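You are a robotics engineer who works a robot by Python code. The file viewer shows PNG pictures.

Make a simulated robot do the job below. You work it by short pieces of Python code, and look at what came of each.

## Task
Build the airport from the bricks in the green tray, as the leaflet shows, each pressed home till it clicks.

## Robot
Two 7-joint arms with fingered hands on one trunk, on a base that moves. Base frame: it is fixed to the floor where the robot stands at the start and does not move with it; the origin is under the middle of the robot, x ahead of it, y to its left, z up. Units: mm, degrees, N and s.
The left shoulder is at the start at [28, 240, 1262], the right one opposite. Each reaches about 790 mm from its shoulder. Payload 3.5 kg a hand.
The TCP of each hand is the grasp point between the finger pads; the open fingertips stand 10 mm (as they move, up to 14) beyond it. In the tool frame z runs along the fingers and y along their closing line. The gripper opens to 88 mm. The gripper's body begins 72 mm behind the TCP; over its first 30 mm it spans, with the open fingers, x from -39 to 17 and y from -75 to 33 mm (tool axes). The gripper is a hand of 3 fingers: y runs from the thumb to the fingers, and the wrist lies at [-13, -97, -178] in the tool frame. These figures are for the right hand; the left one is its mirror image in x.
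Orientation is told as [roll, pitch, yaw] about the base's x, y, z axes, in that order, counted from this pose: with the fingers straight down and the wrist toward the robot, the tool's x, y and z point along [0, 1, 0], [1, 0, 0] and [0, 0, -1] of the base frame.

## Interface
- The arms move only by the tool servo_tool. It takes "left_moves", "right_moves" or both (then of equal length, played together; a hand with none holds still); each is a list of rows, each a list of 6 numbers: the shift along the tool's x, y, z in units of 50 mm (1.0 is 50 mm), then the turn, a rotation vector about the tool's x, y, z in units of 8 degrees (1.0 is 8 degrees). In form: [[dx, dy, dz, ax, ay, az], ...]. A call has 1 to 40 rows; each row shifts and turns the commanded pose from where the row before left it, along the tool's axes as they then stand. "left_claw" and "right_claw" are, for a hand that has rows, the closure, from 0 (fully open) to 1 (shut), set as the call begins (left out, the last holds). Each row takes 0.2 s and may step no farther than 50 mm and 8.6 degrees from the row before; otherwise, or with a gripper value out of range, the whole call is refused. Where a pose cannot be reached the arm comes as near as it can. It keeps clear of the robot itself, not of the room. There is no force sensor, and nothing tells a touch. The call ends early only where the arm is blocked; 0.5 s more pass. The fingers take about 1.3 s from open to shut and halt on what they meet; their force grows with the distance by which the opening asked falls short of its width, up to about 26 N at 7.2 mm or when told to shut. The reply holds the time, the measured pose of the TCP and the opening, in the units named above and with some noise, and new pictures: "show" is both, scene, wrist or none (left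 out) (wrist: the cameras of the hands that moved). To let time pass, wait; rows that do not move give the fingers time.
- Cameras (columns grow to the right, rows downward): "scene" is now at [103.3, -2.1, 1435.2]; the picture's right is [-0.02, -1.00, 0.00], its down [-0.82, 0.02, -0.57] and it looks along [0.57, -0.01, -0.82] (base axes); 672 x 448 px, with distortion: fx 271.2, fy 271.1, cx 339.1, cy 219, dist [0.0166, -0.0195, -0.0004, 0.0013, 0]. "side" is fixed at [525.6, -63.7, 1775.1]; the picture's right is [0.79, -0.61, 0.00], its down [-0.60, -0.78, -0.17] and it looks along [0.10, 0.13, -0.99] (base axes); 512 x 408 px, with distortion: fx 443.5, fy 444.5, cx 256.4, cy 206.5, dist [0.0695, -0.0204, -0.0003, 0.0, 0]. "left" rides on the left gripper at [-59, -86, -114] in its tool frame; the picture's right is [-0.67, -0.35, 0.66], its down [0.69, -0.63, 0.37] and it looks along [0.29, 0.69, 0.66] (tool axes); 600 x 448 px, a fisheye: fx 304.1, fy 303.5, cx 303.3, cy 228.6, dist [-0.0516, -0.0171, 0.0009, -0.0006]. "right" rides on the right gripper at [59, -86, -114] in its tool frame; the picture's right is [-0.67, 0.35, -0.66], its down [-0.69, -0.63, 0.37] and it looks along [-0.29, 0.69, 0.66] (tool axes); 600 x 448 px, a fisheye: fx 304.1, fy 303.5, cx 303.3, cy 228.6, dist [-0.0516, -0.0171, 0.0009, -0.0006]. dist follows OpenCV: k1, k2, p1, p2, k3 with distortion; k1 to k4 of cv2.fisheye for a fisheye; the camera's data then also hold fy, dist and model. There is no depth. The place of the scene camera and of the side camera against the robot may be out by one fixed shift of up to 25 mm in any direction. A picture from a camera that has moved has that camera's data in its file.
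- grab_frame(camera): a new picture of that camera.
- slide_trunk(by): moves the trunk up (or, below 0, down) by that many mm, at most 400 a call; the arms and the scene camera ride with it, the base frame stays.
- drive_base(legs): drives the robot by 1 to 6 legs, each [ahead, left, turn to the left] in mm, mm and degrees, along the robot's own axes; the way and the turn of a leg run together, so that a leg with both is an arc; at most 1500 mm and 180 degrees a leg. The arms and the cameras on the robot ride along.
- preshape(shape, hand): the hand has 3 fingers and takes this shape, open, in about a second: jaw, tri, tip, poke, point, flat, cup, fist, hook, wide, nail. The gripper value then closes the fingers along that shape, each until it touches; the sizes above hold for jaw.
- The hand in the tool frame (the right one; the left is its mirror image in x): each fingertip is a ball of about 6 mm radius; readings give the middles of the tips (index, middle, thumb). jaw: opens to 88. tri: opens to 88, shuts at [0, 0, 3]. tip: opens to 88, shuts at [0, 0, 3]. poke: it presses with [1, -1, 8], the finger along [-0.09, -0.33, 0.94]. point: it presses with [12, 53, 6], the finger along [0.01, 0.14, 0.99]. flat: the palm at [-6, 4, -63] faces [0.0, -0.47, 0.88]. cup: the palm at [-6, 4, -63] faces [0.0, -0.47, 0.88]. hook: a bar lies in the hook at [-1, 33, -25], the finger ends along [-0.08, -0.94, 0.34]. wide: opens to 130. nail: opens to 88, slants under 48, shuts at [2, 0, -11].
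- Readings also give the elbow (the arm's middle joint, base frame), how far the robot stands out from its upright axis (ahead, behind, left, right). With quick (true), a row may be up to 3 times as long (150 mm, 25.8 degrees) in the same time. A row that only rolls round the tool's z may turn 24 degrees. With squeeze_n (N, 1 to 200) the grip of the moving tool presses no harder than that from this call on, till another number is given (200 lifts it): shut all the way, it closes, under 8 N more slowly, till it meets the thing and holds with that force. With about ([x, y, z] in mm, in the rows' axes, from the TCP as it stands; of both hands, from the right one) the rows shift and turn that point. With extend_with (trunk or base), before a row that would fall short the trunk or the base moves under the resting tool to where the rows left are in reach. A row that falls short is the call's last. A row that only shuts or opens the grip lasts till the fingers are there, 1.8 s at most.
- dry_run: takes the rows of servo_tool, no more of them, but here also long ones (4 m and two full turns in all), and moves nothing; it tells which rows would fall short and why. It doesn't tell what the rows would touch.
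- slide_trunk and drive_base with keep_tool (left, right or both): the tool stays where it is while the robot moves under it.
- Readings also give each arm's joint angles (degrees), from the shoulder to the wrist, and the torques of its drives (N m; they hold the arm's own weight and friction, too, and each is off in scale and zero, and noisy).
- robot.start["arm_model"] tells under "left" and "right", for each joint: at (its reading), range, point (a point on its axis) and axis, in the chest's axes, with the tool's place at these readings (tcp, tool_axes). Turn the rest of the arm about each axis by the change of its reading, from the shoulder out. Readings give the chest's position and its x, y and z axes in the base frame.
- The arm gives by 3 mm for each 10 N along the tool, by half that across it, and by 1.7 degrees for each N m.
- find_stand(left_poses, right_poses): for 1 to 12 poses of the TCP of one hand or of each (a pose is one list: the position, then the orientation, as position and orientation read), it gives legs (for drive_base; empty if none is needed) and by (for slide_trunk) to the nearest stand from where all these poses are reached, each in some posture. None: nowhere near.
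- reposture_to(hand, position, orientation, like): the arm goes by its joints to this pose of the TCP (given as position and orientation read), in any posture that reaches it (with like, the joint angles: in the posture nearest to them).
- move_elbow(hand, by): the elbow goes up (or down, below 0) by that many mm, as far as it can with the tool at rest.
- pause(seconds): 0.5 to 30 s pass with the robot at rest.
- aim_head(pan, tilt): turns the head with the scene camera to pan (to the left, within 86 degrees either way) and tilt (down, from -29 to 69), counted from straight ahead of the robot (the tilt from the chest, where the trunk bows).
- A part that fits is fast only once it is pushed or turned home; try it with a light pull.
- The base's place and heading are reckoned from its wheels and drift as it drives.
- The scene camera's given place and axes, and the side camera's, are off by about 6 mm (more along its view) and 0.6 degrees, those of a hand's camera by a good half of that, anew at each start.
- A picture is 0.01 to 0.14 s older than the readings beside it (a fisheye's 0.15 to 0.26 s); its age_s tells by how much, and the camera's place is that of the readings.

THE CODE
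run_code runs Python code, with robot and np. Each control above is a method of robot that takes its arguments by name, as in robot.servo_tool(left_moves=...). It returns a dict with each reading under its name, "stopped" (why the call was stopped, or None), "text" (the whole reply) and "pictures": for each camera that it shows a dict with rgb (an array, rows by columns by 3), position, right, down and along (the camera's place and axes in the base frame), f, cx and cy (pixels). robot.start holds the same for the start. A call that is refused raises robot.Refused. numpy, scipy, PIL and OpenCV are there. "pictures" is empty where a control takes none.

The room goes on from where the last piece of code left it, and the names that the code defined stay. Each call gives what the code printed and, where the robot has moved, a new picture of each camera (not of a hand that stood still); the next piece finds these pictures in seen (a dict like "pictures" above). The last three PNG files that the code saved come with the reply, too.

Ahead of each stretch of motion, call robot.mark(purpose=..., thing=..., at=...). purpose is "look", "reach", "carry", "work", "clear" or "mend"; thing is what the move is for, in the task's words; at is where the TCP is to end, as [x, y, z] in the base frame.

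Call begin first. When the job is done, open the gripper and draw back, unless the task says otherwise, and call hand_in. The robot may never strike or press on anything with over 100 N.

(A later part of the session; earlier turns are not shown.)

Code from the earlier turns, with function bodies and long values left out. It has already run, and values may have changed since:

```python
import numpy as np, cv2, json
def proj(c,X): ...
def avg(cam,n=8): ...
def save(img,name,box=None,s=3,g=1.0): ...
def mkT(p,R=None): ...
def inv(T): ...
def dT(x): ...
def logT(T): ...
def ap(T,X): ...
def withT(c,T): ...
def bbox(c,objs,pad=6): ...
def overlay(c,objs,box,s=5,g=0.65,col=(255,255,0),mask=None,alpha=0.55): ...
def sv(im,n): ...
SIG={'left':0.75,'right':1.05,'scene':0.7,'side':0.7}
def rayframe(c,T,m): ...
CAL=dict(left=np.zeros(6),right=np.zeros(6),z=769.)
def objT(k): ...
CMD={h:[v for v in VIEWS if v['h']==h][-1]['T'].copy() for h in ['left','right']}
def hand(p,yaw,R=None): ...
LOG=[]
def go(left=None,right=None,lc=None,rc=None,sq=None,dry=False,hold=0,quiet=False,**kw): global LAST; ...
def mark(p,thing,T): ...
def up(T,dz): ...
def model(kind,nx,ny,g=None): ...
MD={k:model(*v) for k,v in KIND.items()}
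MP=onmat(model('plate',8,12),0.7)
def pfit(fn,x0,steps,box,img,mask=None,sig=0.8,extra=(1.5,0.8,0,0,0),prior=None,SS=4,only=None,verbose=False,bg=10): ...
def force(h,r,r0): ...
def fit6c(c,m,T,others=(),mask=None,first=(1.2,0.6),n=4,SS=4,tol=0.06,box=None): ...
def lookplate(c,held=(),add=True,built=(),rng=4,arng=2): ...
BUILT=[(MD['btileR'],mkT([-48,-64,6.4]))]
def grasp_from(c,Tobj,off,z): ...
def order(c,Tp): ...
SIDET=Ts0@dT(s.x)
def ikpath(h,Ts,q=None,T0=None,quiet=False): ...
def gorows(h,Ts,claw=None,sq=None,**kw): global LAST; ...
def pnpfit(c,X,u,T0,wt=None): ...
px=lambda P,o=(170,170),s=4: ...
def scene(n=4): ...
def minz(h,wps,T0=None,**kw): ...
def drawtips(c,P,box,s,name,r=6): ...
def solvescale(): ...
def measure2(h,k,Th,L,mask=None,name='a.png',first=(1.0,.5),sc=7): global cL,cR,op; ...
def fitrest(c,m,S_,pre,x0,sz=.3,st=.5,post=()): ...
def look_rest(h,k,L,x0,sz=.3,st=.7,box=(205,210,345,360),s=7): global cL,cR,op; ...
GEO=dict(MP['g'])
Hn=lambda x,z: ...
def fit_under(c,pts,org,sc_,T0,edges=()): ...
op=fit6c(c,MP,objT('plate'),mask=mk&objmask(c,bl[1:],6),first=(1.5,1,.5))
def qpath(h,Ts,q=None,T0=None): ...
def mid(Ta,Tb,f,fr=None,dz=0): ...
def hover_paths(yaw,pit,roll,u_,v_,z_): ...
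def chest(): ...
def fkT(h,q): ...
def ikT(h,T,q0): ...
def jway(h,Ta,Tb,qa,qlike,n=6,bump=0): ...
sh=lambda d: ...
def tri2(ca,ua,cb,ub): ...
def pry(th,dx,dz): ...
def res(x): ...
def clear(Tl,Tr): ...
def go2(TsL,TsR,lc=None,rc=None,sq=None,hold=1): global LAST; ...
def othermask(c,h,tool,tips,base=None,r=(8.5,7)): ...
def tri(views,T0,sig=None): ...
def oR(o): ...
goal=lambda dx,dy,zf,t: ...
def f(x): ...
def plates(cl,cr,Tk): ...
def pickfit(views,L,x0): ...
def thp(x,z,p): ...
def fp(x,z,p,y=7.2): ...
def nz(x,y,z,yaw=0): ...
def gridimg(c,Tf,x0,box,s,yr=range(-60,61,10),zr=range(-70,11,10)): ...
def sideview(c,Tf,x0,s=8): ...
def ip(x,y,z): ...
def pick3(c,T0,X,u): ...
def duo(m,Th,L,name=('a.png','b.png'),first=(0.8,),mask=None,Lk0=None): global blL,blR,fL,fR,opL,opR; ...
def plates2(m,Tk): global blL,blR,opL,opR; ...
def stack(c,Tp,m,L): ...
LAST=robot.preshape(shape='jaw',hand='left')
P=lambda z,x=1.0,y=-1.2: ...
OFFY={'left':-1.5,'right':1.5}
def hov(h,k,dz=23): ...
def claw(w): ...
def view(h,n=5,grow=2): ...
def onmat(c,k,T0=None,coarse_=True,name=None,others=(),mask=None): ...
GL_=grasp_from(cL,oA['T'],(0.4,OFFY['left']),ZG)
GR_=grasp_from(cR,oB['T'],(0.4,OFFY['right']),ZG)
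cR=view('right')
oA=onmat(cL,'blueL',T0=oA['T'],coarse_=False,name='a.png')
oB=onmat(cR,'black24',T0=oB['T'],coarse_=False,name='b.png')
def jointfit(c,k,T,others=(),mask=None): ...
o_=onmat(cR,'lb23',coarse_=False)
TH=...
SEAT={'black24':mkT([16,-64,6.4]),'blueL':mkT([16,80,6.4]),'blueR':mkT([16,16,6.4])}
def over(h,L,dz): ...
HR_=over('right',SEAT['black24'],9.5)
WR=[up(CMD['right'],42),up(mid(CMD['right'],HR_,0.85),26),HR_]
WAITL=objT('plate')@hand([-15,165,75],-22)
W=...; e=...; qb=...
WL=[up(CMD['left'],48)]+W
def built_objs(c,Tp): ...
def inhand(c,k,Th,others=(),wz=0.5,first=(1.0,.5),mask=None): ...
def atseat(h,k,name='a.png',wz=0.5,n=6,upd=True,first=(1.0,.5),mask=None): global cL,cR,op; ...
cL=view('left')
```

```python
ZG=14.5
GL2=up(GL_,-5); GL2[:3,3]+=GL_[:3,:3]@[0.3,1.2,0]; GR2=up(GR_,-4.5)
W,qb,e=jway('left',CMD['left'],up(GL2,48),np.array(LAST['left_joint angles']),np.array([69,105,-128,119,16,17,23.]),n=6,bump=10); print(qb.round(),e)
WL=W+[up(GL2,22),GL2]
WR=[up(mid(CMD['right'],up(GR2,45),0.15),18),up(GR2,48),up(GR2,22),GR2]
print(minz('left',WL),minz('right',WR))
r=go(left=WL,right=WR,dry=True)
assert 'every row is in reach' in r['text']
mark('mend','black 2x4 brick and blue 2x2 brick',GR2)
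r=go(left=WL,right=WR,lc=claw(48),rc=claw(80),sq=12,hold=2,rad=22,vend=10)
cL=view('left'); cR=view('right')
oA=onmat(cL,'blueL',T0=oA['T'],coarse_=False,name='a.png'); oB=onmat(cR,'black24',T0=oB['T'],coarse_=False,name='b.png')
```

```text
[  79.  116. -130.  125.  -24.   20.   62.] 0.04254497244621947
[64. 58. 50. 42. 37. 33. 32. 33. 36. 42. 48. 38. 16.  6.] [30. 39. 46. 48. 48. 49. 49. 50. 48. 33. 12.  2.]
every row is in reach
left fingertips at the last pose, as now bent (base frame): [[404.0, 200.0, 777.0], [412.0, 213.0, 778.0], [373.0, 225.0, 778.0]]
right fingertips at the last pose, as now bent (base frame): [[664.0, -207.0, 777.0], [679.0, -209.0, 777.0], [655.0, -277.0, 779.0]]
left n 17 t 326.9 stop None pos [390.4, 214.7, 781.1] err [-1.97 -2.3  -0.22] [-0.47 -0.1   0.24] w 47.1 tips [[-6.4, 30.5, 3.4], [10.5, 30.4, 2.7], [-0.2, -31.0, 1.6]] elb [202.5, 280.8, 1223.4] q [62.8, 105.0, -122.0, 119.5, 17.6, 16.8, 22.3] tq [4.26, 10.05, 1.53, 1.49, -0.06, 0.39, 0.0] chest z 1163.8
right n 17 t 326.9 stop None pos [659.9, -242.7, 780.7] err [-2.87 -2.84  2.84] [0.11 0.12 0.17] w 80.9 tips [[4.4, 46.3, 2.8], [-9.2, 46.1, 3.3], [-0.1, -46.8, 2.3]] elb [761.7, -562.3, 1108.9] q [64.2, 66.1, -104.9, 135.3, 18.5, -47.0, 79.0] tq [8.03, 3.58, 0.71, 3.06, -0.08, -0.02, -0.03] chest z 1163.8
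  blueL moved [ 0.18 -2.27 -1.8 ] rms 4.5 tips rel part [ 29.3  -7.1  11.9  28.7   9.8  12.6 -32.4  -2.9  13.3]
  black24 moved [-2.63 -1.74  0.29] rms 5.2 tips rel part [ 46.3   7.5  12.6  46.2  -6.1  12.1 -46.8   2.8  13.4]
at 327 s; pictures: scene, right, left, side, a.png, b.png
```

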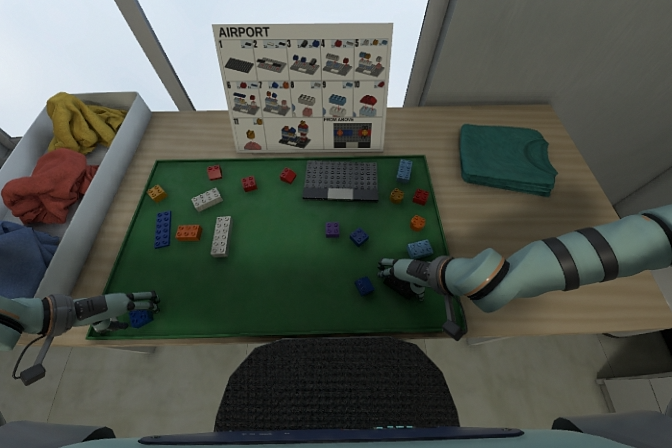

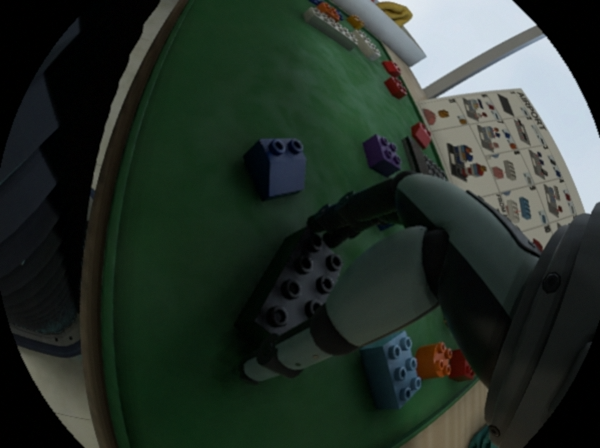

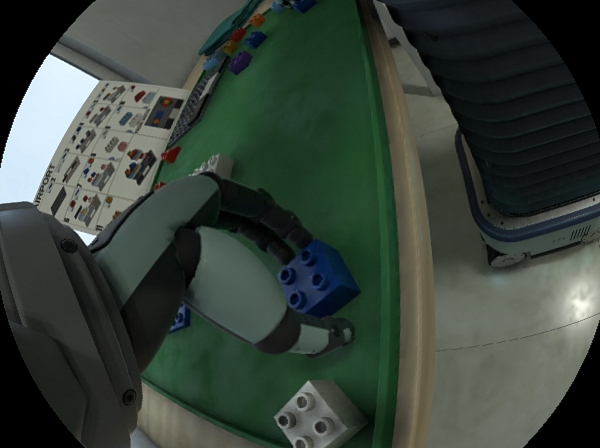

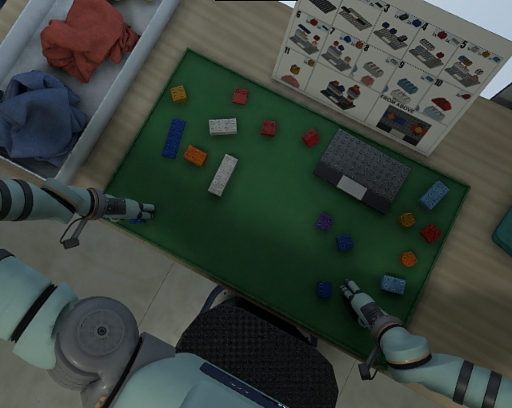

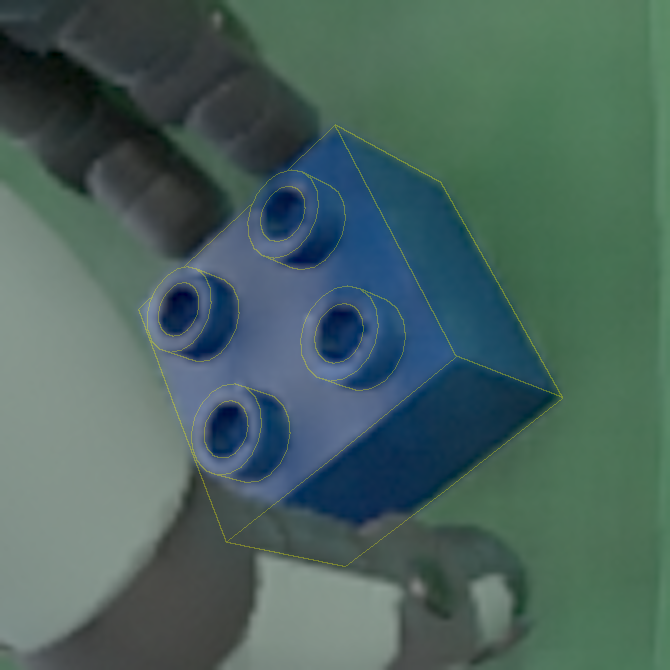

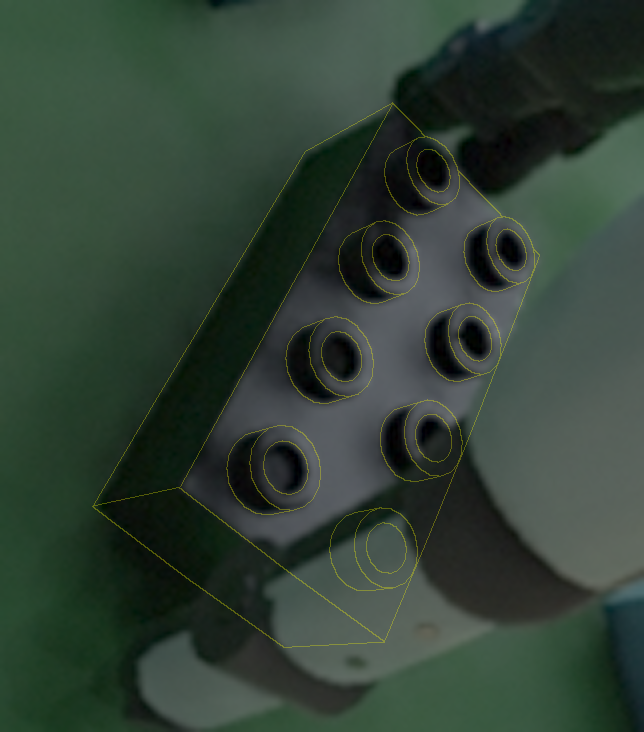

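```python
GL3=grasp_from(cL,oA['T'],(0.4,OFFY['left']),ZG); GR3=grasp_from(cR,oB['T'],(0.4,OFFY['right']),ZG); GL3[2,3]=GL2[2,3]; GR3[2,3]=GR2[2,3]
mark('reach','black 2x4 brick and blue 2x2 brick',GR3)
r=go2([GL3]*3,[GR3]*3,lc=claw(23),rc=claw(55),sq=12,hold=1)
print(r['left_fingertips'],r['right_fingertips'])
cL=view('left'); cR=view('right')
oA=onmat(cL,'blueL',T0=oA['T'],coarse_=False); oB=onmat(cR,'black24',T0=oB['T'],coarse_=False)
TH={'left':inv(cL['tool'])@oA['T'],'right':inv(cR['tool'])@oB['T']}
mark('carry','black 2x4 brick and blue 2x2 brick',up(GR3,20))
r=go2([up(GL3,7),up(GL3,20)],[up(GR3,7),up(GR3,20)],hold=1)
cL=view('left'); cR=view('right')
TL=inhand(cL,'blueL',TH['left']); TR=inhand(cR,'black24',TH['right'])
def show(c,k,T,name,others=()):
    b=bbox(c,[(MD[k],T)],22); sv(overlay(c,list(others)+[(MD[k],T)],b,int(800/max(b[2]-b[0],b[3]-b[1])),alpha=.3,g=0.55),name)
show(cL,'blueL',TL,'a.png'); show(cR,'black24',TR,'b.png')
```

```text
left t 328.8 stop None pos [392.2, 213.7, 779.7] err [-1.77 -2.46 -1.62] w 23.7 elb [207.3, 280.0, 1222.9] q [64.7, 104.4, -123.4, 119.1, 13.0, 16.7, 25.7]
right t 328.8 stop None pos [662.7, -241.5, 782.3] err [-1.59 -1.69  4.44] w 55.4 elb [762.2, -558.1, 1115.0] q [64.6, 66.2, -104.8, 135.0, 18.8, -46.5, 78.7]
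[[-5.4, 16.5, 2.8], [8.9, 18.3, 3.1], [-0.7, -17.8, 2.3]] [[5.5, 35.4, 2.8], [-8.7, 35.3, 2.5], [0.4, -33.9, 2.4]]
  blueL moved [-0.57 -0.17  0.4 ] rms 4.2 tips rel part [ 17.2  -6.4  11.1  19.1   7.9  10.9 -17.1  -1.5  11.6]
  black24 moved [ 3.11 -0.45 -0.7 ] rms 6.5 tips rel part [ 34.8   7.5  13.6  34.9  -6.7  13.9 -34.4   1.4  14.2]
left t 330.5 stop None pos [392.6, 214.1, 800.2] err [-1.37 -2.06 -1.12] w 21.7 elb [187.6, 277.7, 1241.2] q [71.3, 108.4, -127.3, 121.6, -1.4, 17.0, 39.8]
right t 330.5 stop None pos [663.3, -240.4, 802.5] err [-0.99 -0.59  4.64] w 54.3 elb [764.2, -562.5, 1126.2] q [67.5, 67.9, -105.2, 137.9, 21.8, -47.5, 78.6]
 in hand: fit vs before [-10.82  -6.31  10.91  -7.2    1.21   5.07] rms 5.9
 in hand: fit vs before [  3.78  -0.33   4.61  -9.17 -11.58   1.02] rms 8.4
at 331 s; pictures: scene, right, left, side, a.png, b.png
```

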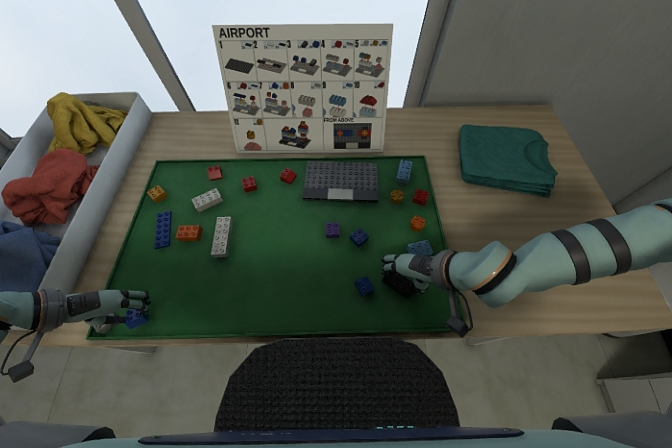

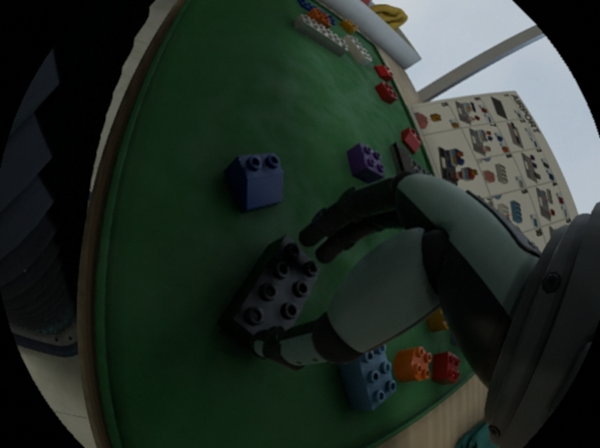

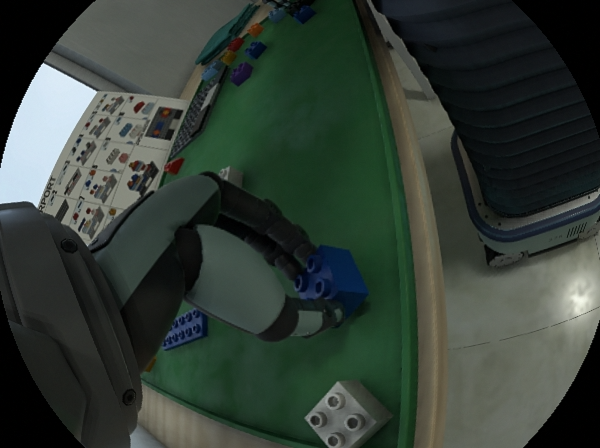

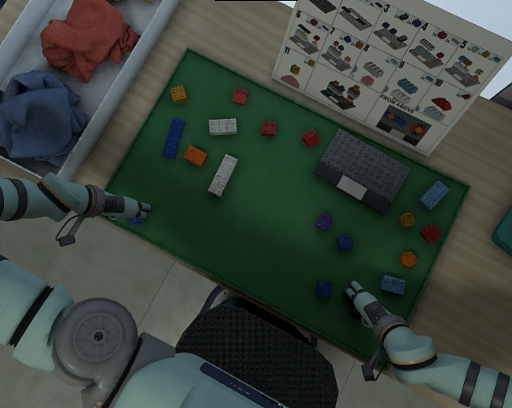

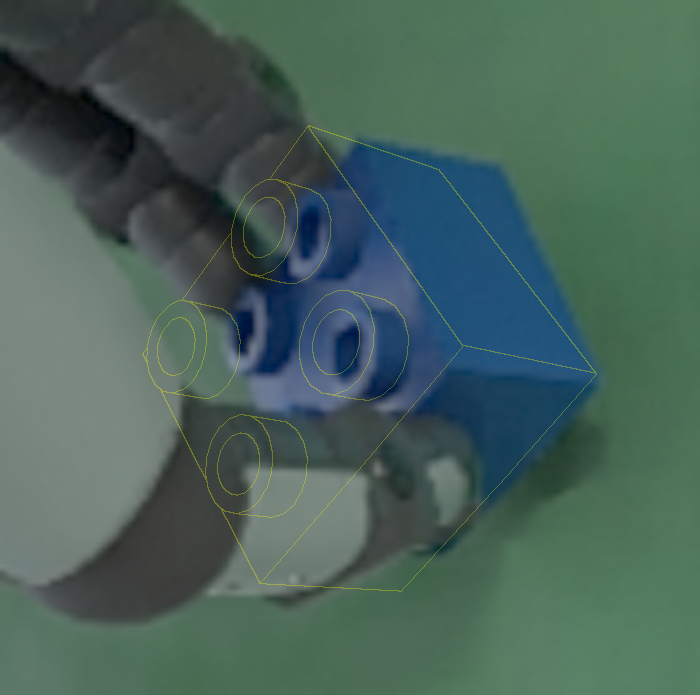

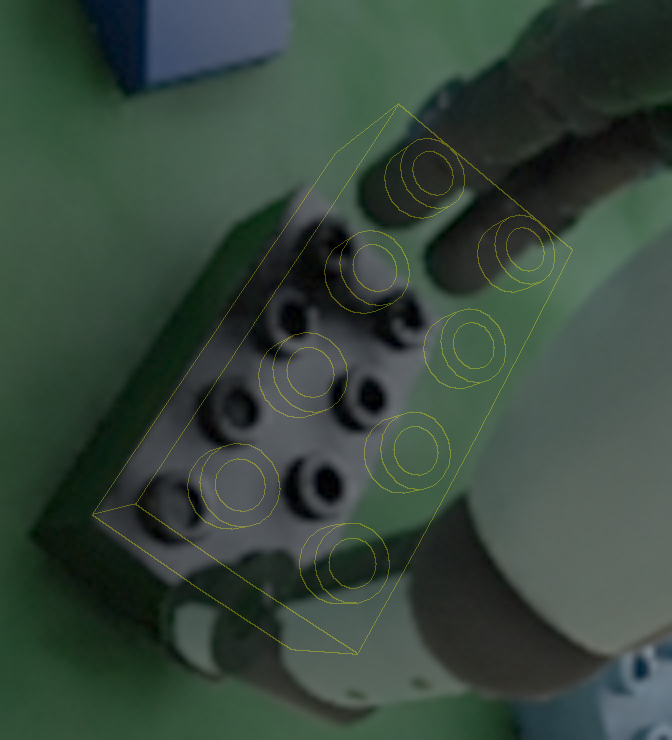

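```python
print(LAST['text'])
cL=view('left',8); cR=view('right',8)
save(cL['rgb'],'a.png',[260,210,390,350],7,0.5); save(cR['rgb'],'b.png',[210,195,360,375],6,0.5)
print(robot.start.keys()); print(robot.start['text'][:1500])
```

```text
time_s: 330.5
left_position: [392.6, 214.1, 800.2]
left_orientation: [0.4, 0.0, -34.0]
left_width: 21.7
left_shape: jaw
left_fingertips: [[-5.4, 16.5, 2.8], [8.2, 17.6, 3.0], [-0.1, -18.4, 2.4]]
left_joint angles: [71.3, 108.4, -127.3, 121.6, -1.4, 17.0, 39.8]
left_joint torques: [3.71, 8.08, 1.83, 1.2, 0.05, 0.46, -0.04]
left_elbow: [187.6, 277.7, 1241.2]
right_position: [663.3, -240.4, 802.5]
right_orientation: [0.0, 0.2, 78.9]
right_width: 54.3
right_shape: jaw
right_fingertips: [[5.1, 32.5, 2.6], [-8.5, 33.2, 3.1], [0.4, -33.9, 2.4]]
right_joint angles: [67.5, 67.9, -105.2, 137.9, 21.8, -47.5, 78.6]
right_joint torques: [7.95, 3.2, 0.77, 2.92, -0.11, -0.05, -0.03]
right_elbow: [764.2, -562.5, 1126.2]
left joints allow a turn about the tool's z of: [210.0, 0.0]
right joints allow a turn about the tool's z of: [120.0, -170.0]
trunk travel left (down, up): [-242.0, 213.0]
robot x, y, heading: [334.2, -243.6, 24.6]
stands out: [346.0, 258.0, 595.0, 541.0]
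chest position: [343.6, -238.1, 1165.0]
chest axes: [[0.9008, 0.4166, -0.1226], [-0.4199, 0.9076, -0.0007], [0.111, 0.0521, 0.9925]]
head pan, tilt: [-1.2, 53.2]
dict_keys(['stopped', 'text', 'time_s', 'left_position', 'left_orientation', 'left_width', 'left_shape', 'left_fingertips', 'left_joint angles', 'left_joint torques', 'left_elbow', 'right_position', 'right_orientation', 'right_width', 'right_shape', 'right_fingertips', 'right_joint angles', 'right_joint torques', 'right_elbow', 'trunk travel left (down, up)', 'robot x, y, heading', 'stands out', 'chest position', 'chest axes', 'head pan, tilt', 'pictures', 'arm_model'])
time_s: 0.0
left_position: [387.3, 236.9, 1041.0]
left_orientation: [0.0, 0.1, 0.0]
left_width: 87.8
left_shape: jaw
left_fingertips: [[-5.4, 48.5, 2.8], [8.9, 49.2, 3.5], [0.5, -50.0, 1.4]]
left_joint angles: [19.6, -7.3, 11.9, 138.1, 61.5, -156.5, 56.1]
left_joint torques: [7.53, -0.01, -0.84, 4.52, 0.01, 0.37, -0.01]
left_elbow: [135.9, 200.8, 981.3]
right_position: [429.7, -186.3, 1027.3]
right_orientation: [0.0, 0.0, 0.0]
right_width: 87.6
right_shape: jaw
right_fingertips: [[5.6, 48.9, 1.8], [-8.7, 49.9, 3.7], [0.2, -49.4, 1.1]]
right_joint angles: [22.5, 11.7, -8.2, 128.2, 60.5, -141.1, 74.0]
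right_joint torques: [8.38, 0.66, -0.64, 3.62, 0.05, -0.02, -0.05]
right_elbow: [160.3, -288.4, 990.2]
trunk travel left (down, up): [-336.0, 118.0]
robot x, y, heading: [-2.3, 0.9, 0.1]
stands out: [493.0, 230.0, 307.0, 346.0]
chest position: [-16.2, 0.9, 1261.9]
chest axes: [[0.9992, 0.0, -0.0403], [0.0, 1.0, 0.0001], [0.0403, -0.0001, 0.9992]]
head pan, tilt: [-1.2, 53.2]
at 331 s; pictures: a.png, b.png
```

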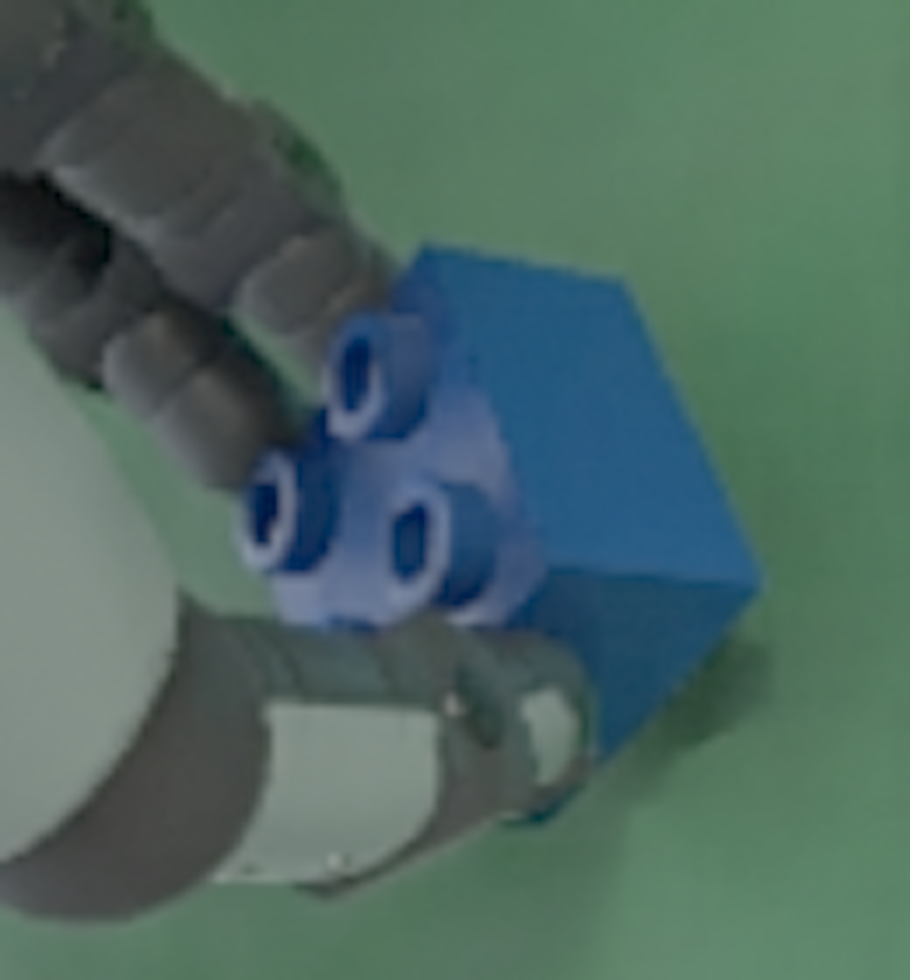

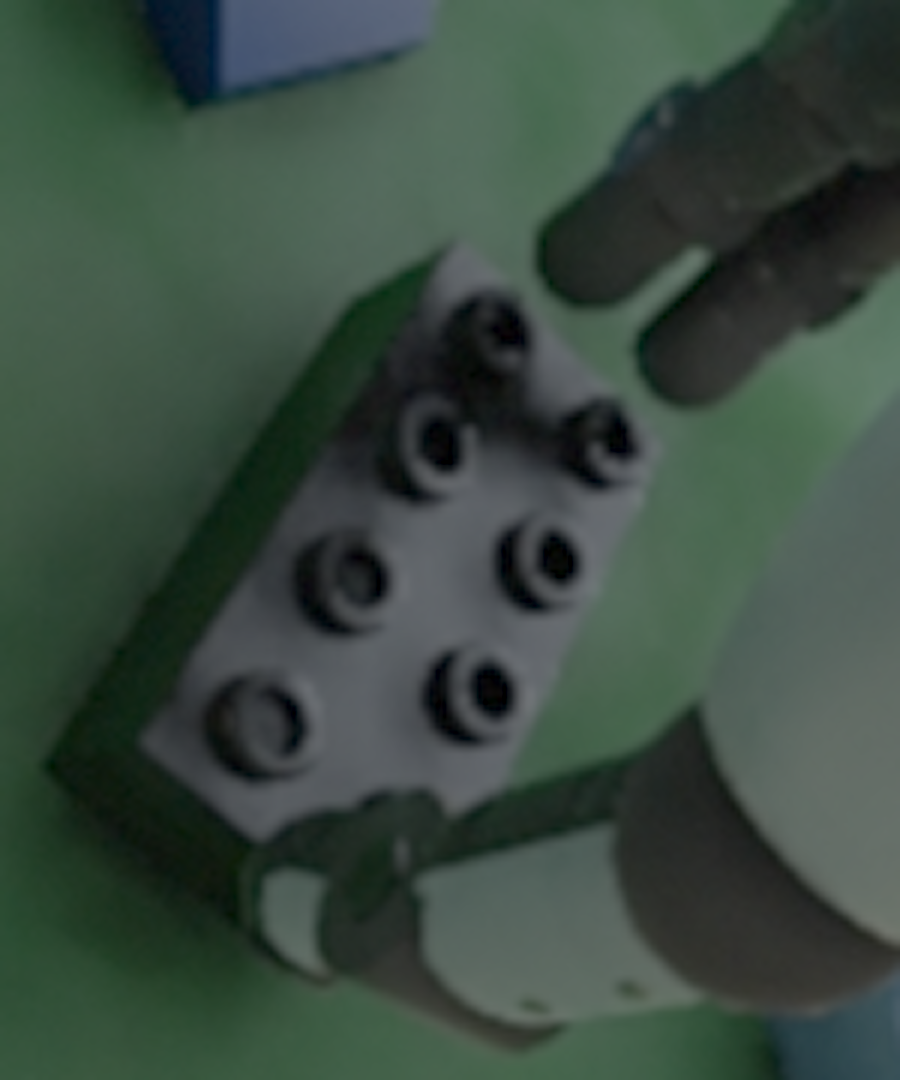

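```python
h_=15.85; bo=[260,210]
X=[[h_,-h_,19.2],[h_,-h_,0],[-h_,-h_,0],[-h_,-h_,19.2],[8,-8,23.5],[8,8,23.5],[-8,-8,23.5]]
u=px([[425,247],[622,282],[765,585],[548,566],[352,378],[265,512],[415,545]],bo,7)
T=pnpfit(cL,X,u,oA['T']@dT([0,0,10,-20,10,0]))
o6=fit6c(cL,MD['blueL'],T,first=(0.5,)); T=o6['T']; print(logT(inv(oA['T'])@T),o6['rms'])
print('tips rel brick',ap(inv(T)@cL['tool'],LAST['left_fingertips']))
print('corners z',ap(T,[[a*h_,b*h_,0] for a in (-1,1) for b in (-1,1)])[:,2]-CAL['z'])
show(cL,'blueL',T,'a.png'); TBL=T
oB2=onmat(cR,'black24',T0=oB['T'],coarse_=False,name='b.png')
```

```text
res [-0.2 -0.4 -0.   0.  -0.2  0.   0.3  0.1  0.5  0.3  0.1  0.1 -0.5 -0.2]
[ -1.59  -3.59  12.63 -18.35   7.09  -4.03] 2.598030553981792
tips rel brick [[ 16.36  -7.74  19.93]
 [ 16.38   5.22  24.2 ]
 [-18.69  -4.28  17.5 ]]
corners z [19.41  9.33 15.92  5.84]
  black24 moved [ 2.98 -0.97 -0.41] rms 4.8 tips rel part [ 29.    8.3  33.7  30.   -5.2  33.2 -37.3   2.2  34.2]
at 331 s; pictures: a.png, b.png
```

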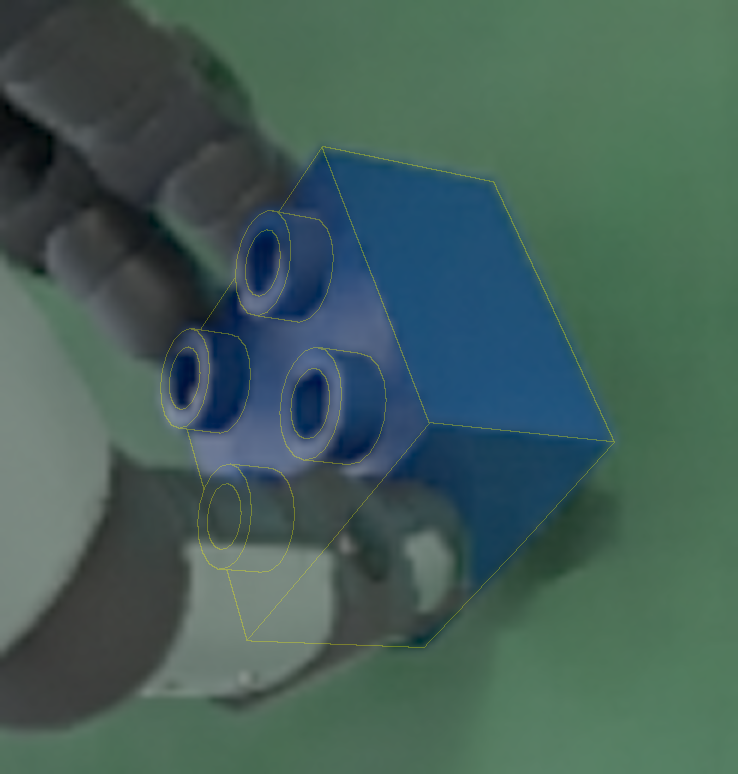

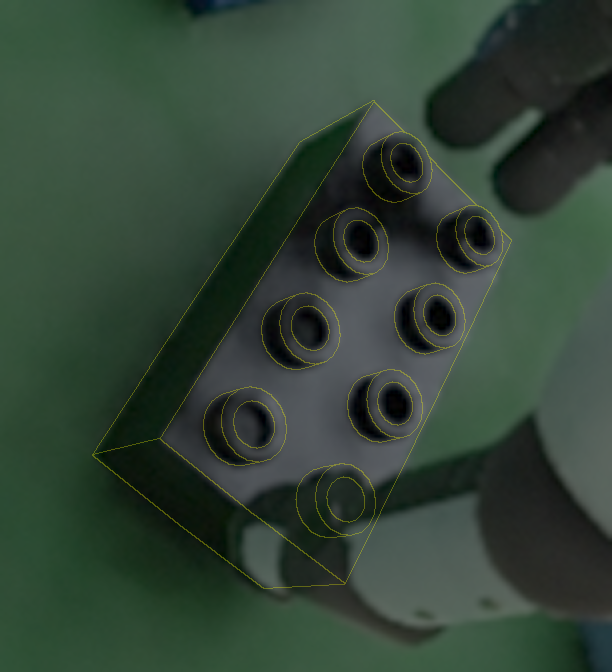

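```python
GR4=grasp_from(cR,oB2['T'],(0.4,OFFY['right']),13.5)
mark('mend','black 2x4 brick',GR4)
A=mid(CMD['right'],GR4,1.0); A[2,3]=CMD['right'][2,3]
r=gorows('right',[A,up(GR4,12),up(GR4,3),GR4,GR4],claw=claw(74),sq=10)
c0=view('right',3); o0=onmat(c0,'black24',T0=oB2['T'],coarse_=False); s0=onmat(c0,'bslope',coarse_=False)
r=gorows('right',[GR4],claw=claw(46),sq=10)
LAST=robot.pause(seconds=0.5); print(LAST['right_width'],LAST['right_fingertips'],LAST['left_width'])
cR=view('right',5); o1=onmat(cR,'black24',T0=o0['T'],coarse_=False,name='b.png'); s1=onmat(cR,'bslope',T0=s0['T'],coarse_=False)
save(cR['rgb'],'a.png',[210,195,360,375],6,0.5)
cL=view('left',3); show(cL,'blueL',TBL,'c.png')
```

```text
right t 331.6 stop None pos [664.2, -238.4, 776.9] err [-1.93 -2.08  2.  ] w 74.7 tips [[5.3, 43.1, 3.1], [-8.5, 43.1, 2.8], [0.7, -43.9, 2.5]] tq [8.29, 3.49, 0.78, 3.26, -0.04, -0.1, -0.06]
  black24 moved [-2.88  1.3  -0.09] rms 5.7 tips rel part [ 45.2   5.1   9.2  45.2  -8.7   9.5 -41.8   0.9   9.2]
  bslope moved [-2.43 -3.63  3.35] rms 4.1 tips rel part [ 10.2 -41.7   9.2  16.2 -54.2   9.5 -66.4 -83.2   9.2]
right t 332.9 stop None pos [665.8, -237.8, 779.4] err [-0.33 -1.48  4.5 ] w 53.2 tips [[4.8, 32.0, 3.8], [-8.7, 33.0, 3.0], [0.0, -33.8, 1.3]] tq [6.62, 4.24, -0.33, 2.13, 0.38, -0.24, -0.09]
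51.4 [[4.9, 30.6, 4.2], [-8.6, 32.5, 3.0], [0.0, -33.8, 1.3]] 22.7
  black24 moved [ 0.75 -2.1  -0.76] rms 7.4 tips rel part [ 32.7   6.8  10.3  34.7  -6.7  11.5 -31.7   1.2  12.7]
  bslope moved [ 2.88  0.55 -0.62] rms 3.7 tips rel part [ -2.3 -48.2  10.3   5.4 -59.5  11.5 -58.  -80.9  12.7]
at 333 s; pictures: scene, right, side, b.png, a.png, c.png
```

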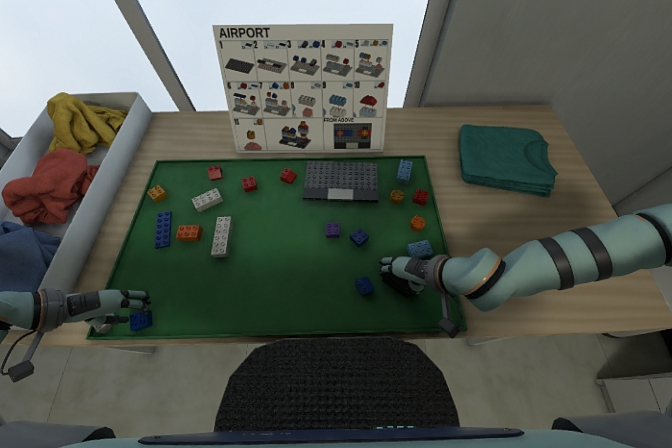

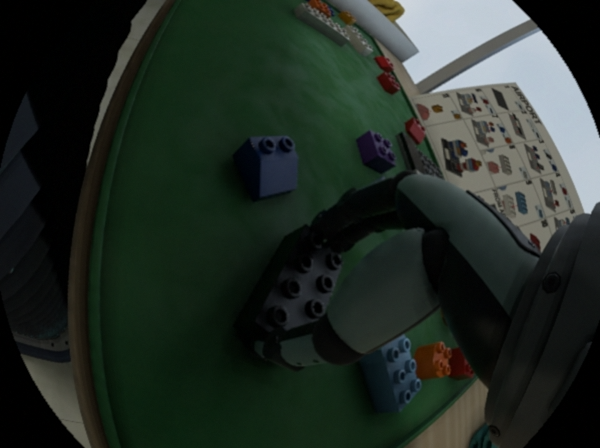

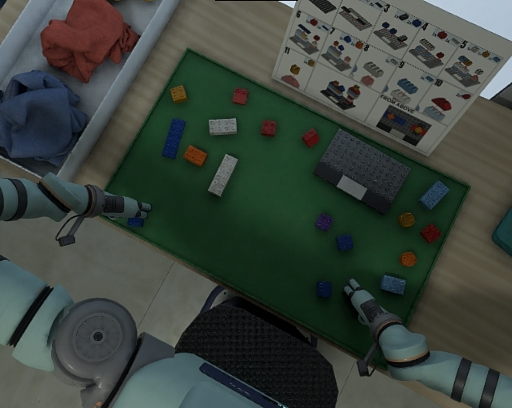

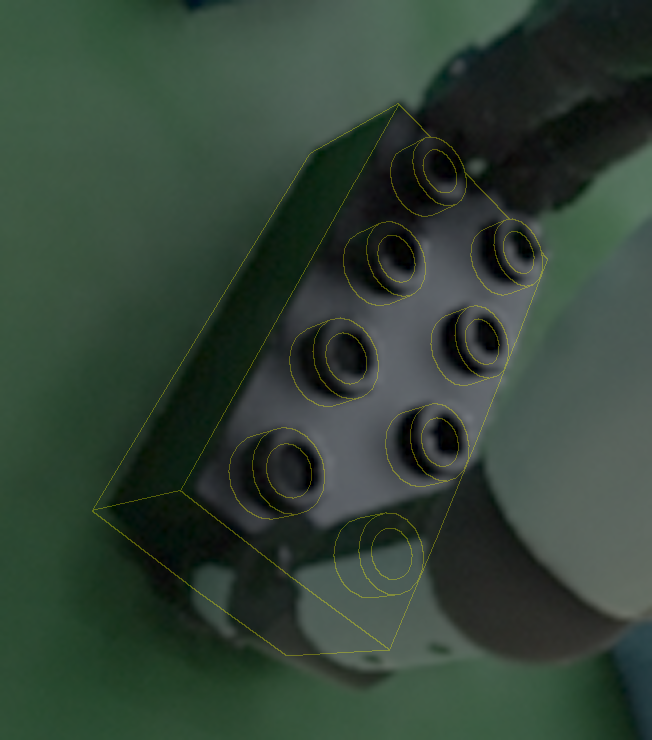

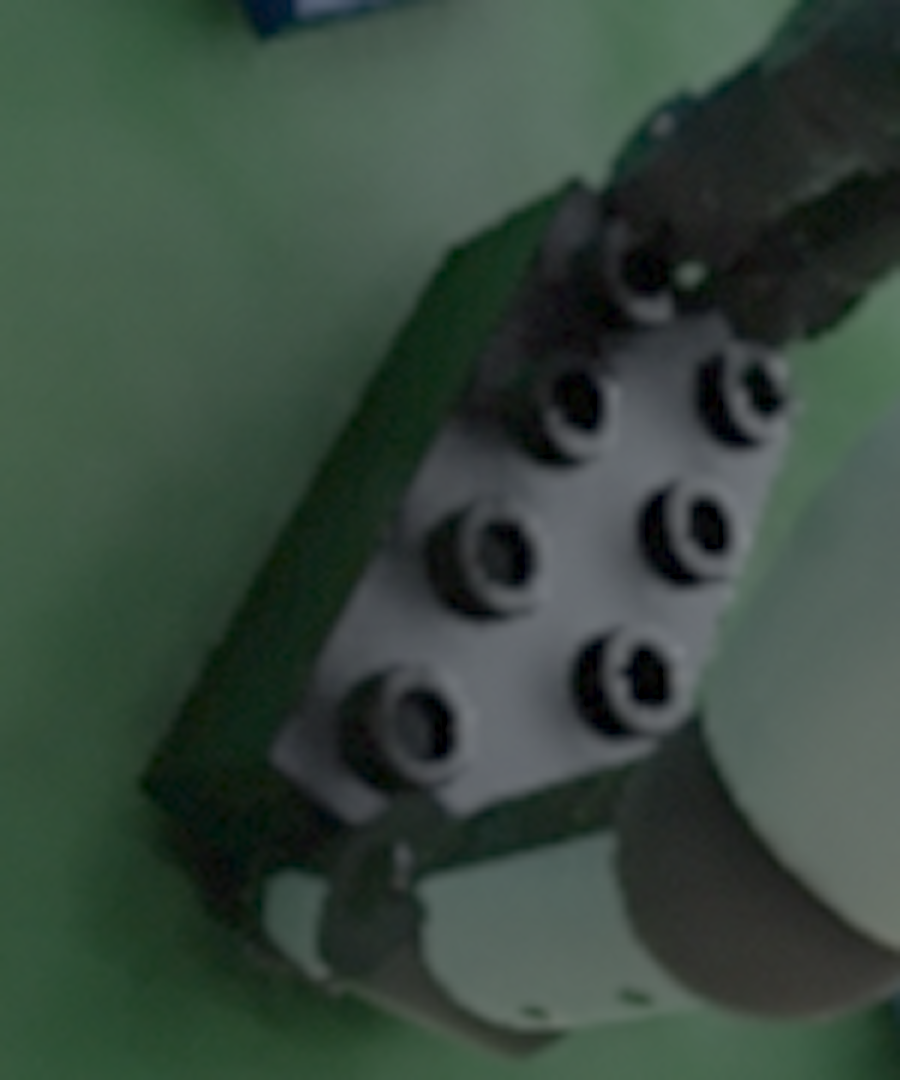

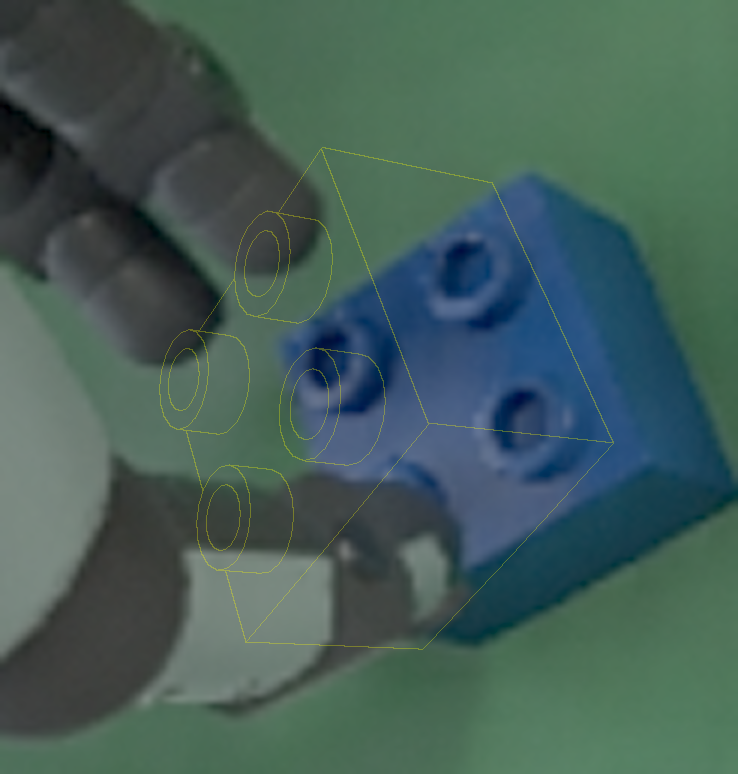

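```python
print(force('right',LAST,LOG[-2][2]), force('right',LOG[-1][2],LOG[-2][2]))
for c,T in ((c0,o0['T']),(cR,o1['T'])):
    o6=fit6c(c,MD['black24'],T,first=(1.2,0.6),n=6); print(logT(inv(T)@o6['T']),o6['rms'],o6['sd'])
    s6=fit6c(c,MD['bslope'],s0['T'],first=(1.2,0.6),n=6); print(' slope',logT(s6['T']),s6['rms'],' black rel slope',logT(inv(s6['T'])@o6['T']))
    print(' tips',ap(inv(o6['T'])@c['tool'],LAST['right_fingertips']).ravel(), 'tool',logT(c['tool']@inv(hand([0,0,0],0))))
show(cR,'black24',o6['T'],'a.png'); TB24=o6['T']
cS=withT(avg('side',12),SIDET); q=proj(cS,TB24[:3,3][None])[0].astype(int); save(cS['rgb'],'b.png',[q[0]-35,q[1]-35,q[0]+35,q[1]+35],12,0.5)
cS=scene(12); q=proj(cS,TB24[:3,3][None])[0].astype(int); save(cS['rgb'],'c.png',[q[0]-35,q[1]-35,q[0]+35,q[1]+35],12,0.5)
```

```text
[0.33 0.85 4.68] [0.57 1.32 3.87]
[ 2.16 -1.69 -2.6  -0.54 -0.05  0.13] 4.336570466968082 [0.03 0.02 0.26 0.13 0.15 0.11]
 slope [ 631.88 -170.54  761.21   -0.45   -1.55   50.34] 2.9586990994942997  black rel slope [-29.98 -69.88   1.61   0.78   0.72  27.43]
 tips [ 30.61   6.3   10.65  32.4   -7.23  11.73 -33.84   1.83  13.13] tool [ 664.81 -237.93  778.07    0.27   -0.32   77.37]
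[ 1.63 -0.81 -0.13 -0.57 -0.15  0.95] 4.436450718226271 [0.04 0.03 0.29 0.14 0.18 0.14]
 slope [ 632.7  -170.65  763.3    -0.38   -1.65   49.96] 3.0558379631427584  black rel slope [-29.18 -70.4    2.05   0.78   0.74  27.87]
 tips [ 31.22   6.97  10.43  33.02  -6.55  11.51 -33.23   2.48  12.92] tool [ 665.54 -237.27  780.33    0.31   -0.41   77.45]
at 333 s; pictures: a.png, b.png, c.png
```

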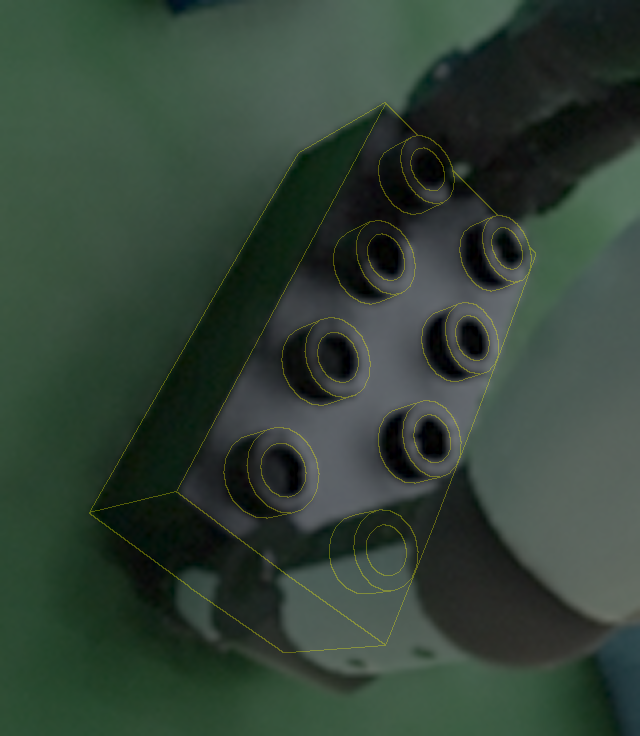

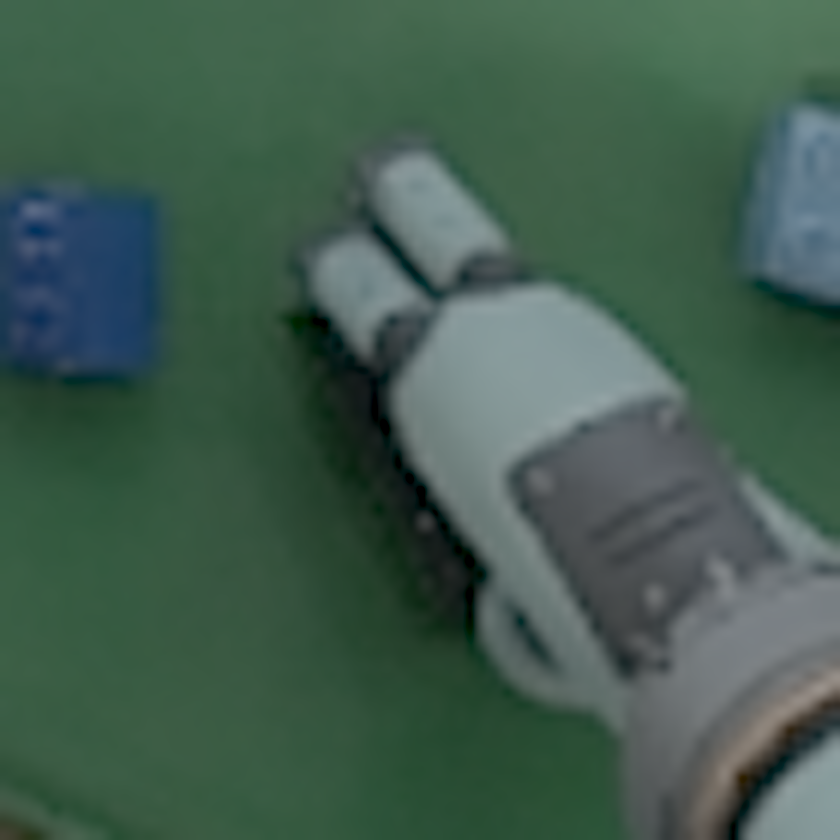

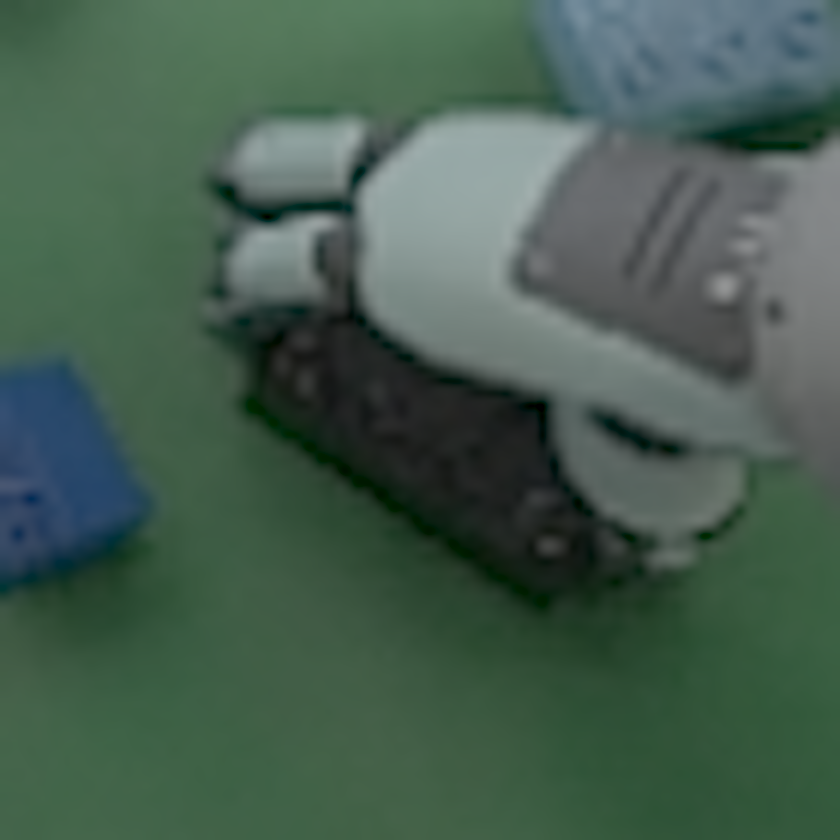

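```python
TH['right']=inv(cR['tool'])@TB24
mark('carry','black 2x4 brick',up(GR4,20))
r=gorows('right',[up(GR4,7),up(GR4,20),up(GR4,20)])
cR=view('right',3); TR=inhand(cR,'black24',TH['right']); show(cR,'black24',TR,'a.png')
print(force('right',LAST,LOG[-3][2]))
```

```text
right t 334.4 stop None pos [665.1, -238.3, 796.2] err [-1.03 -1.98  1.3 ] w 50.8 tips [[4.8, 30.1, 2.7], [-9.4, 30.8, 2.8], [0.0, -33.8, 1.3]] tq [8.3, 3.13, 0.83, 2.82, -0.08, 0.0, -0.04]
 in hand: fit vs before [-0.24 -0.06 -0.6   0.28 -0.04 -0.41] rms 4.4
[-0.87 -1.83  2.36]
at 334 s; pictures: scene, right, side, a.png
```

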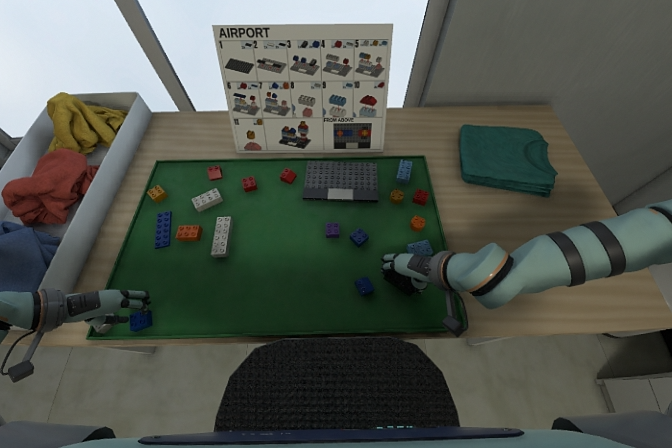

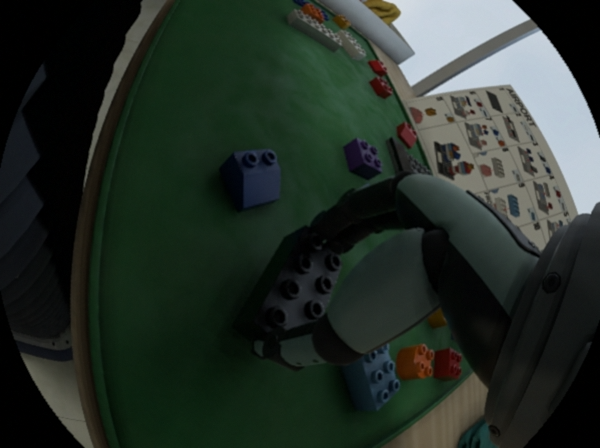

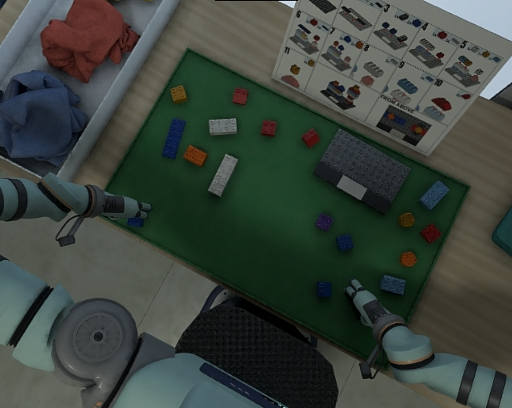

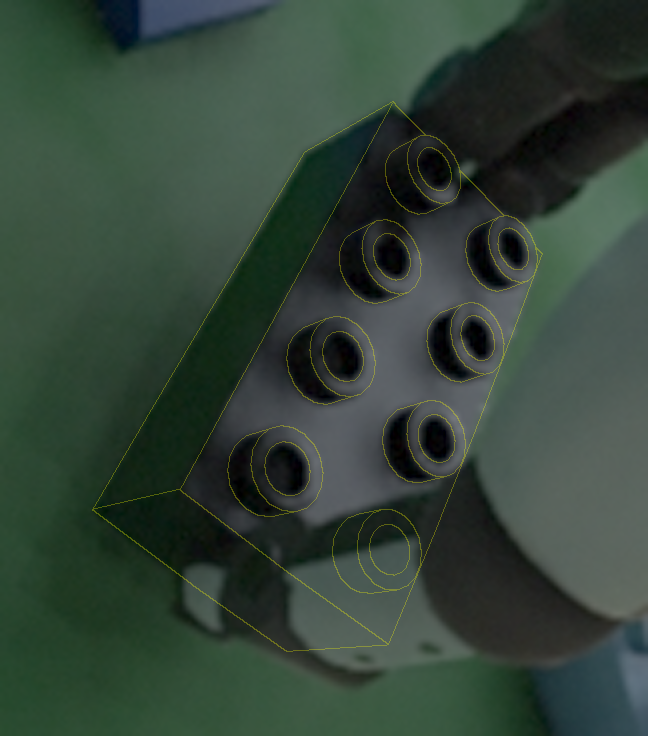

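```python
TH['right']=inv(cR['tool'])@TR
cL=view('left',6)
T0=oA['T']@dT([-6,-10,0,0,0,-12])
b=[270,215,420,365]; save(cL['rgb'],'b.png',b,6,0.55)
oA2=onmat(cL,'blueL',T0=T0,coarse_=True,name='a.png')
```

```text
blueL moved [1.83 4.29 1.44] rms 3.6 tips rel part [ 19.7   3.8  32.1  18.9  18.1  31.4 -15.6   3.   32.5]
at 334 s; pictures: b.png, a.png
```

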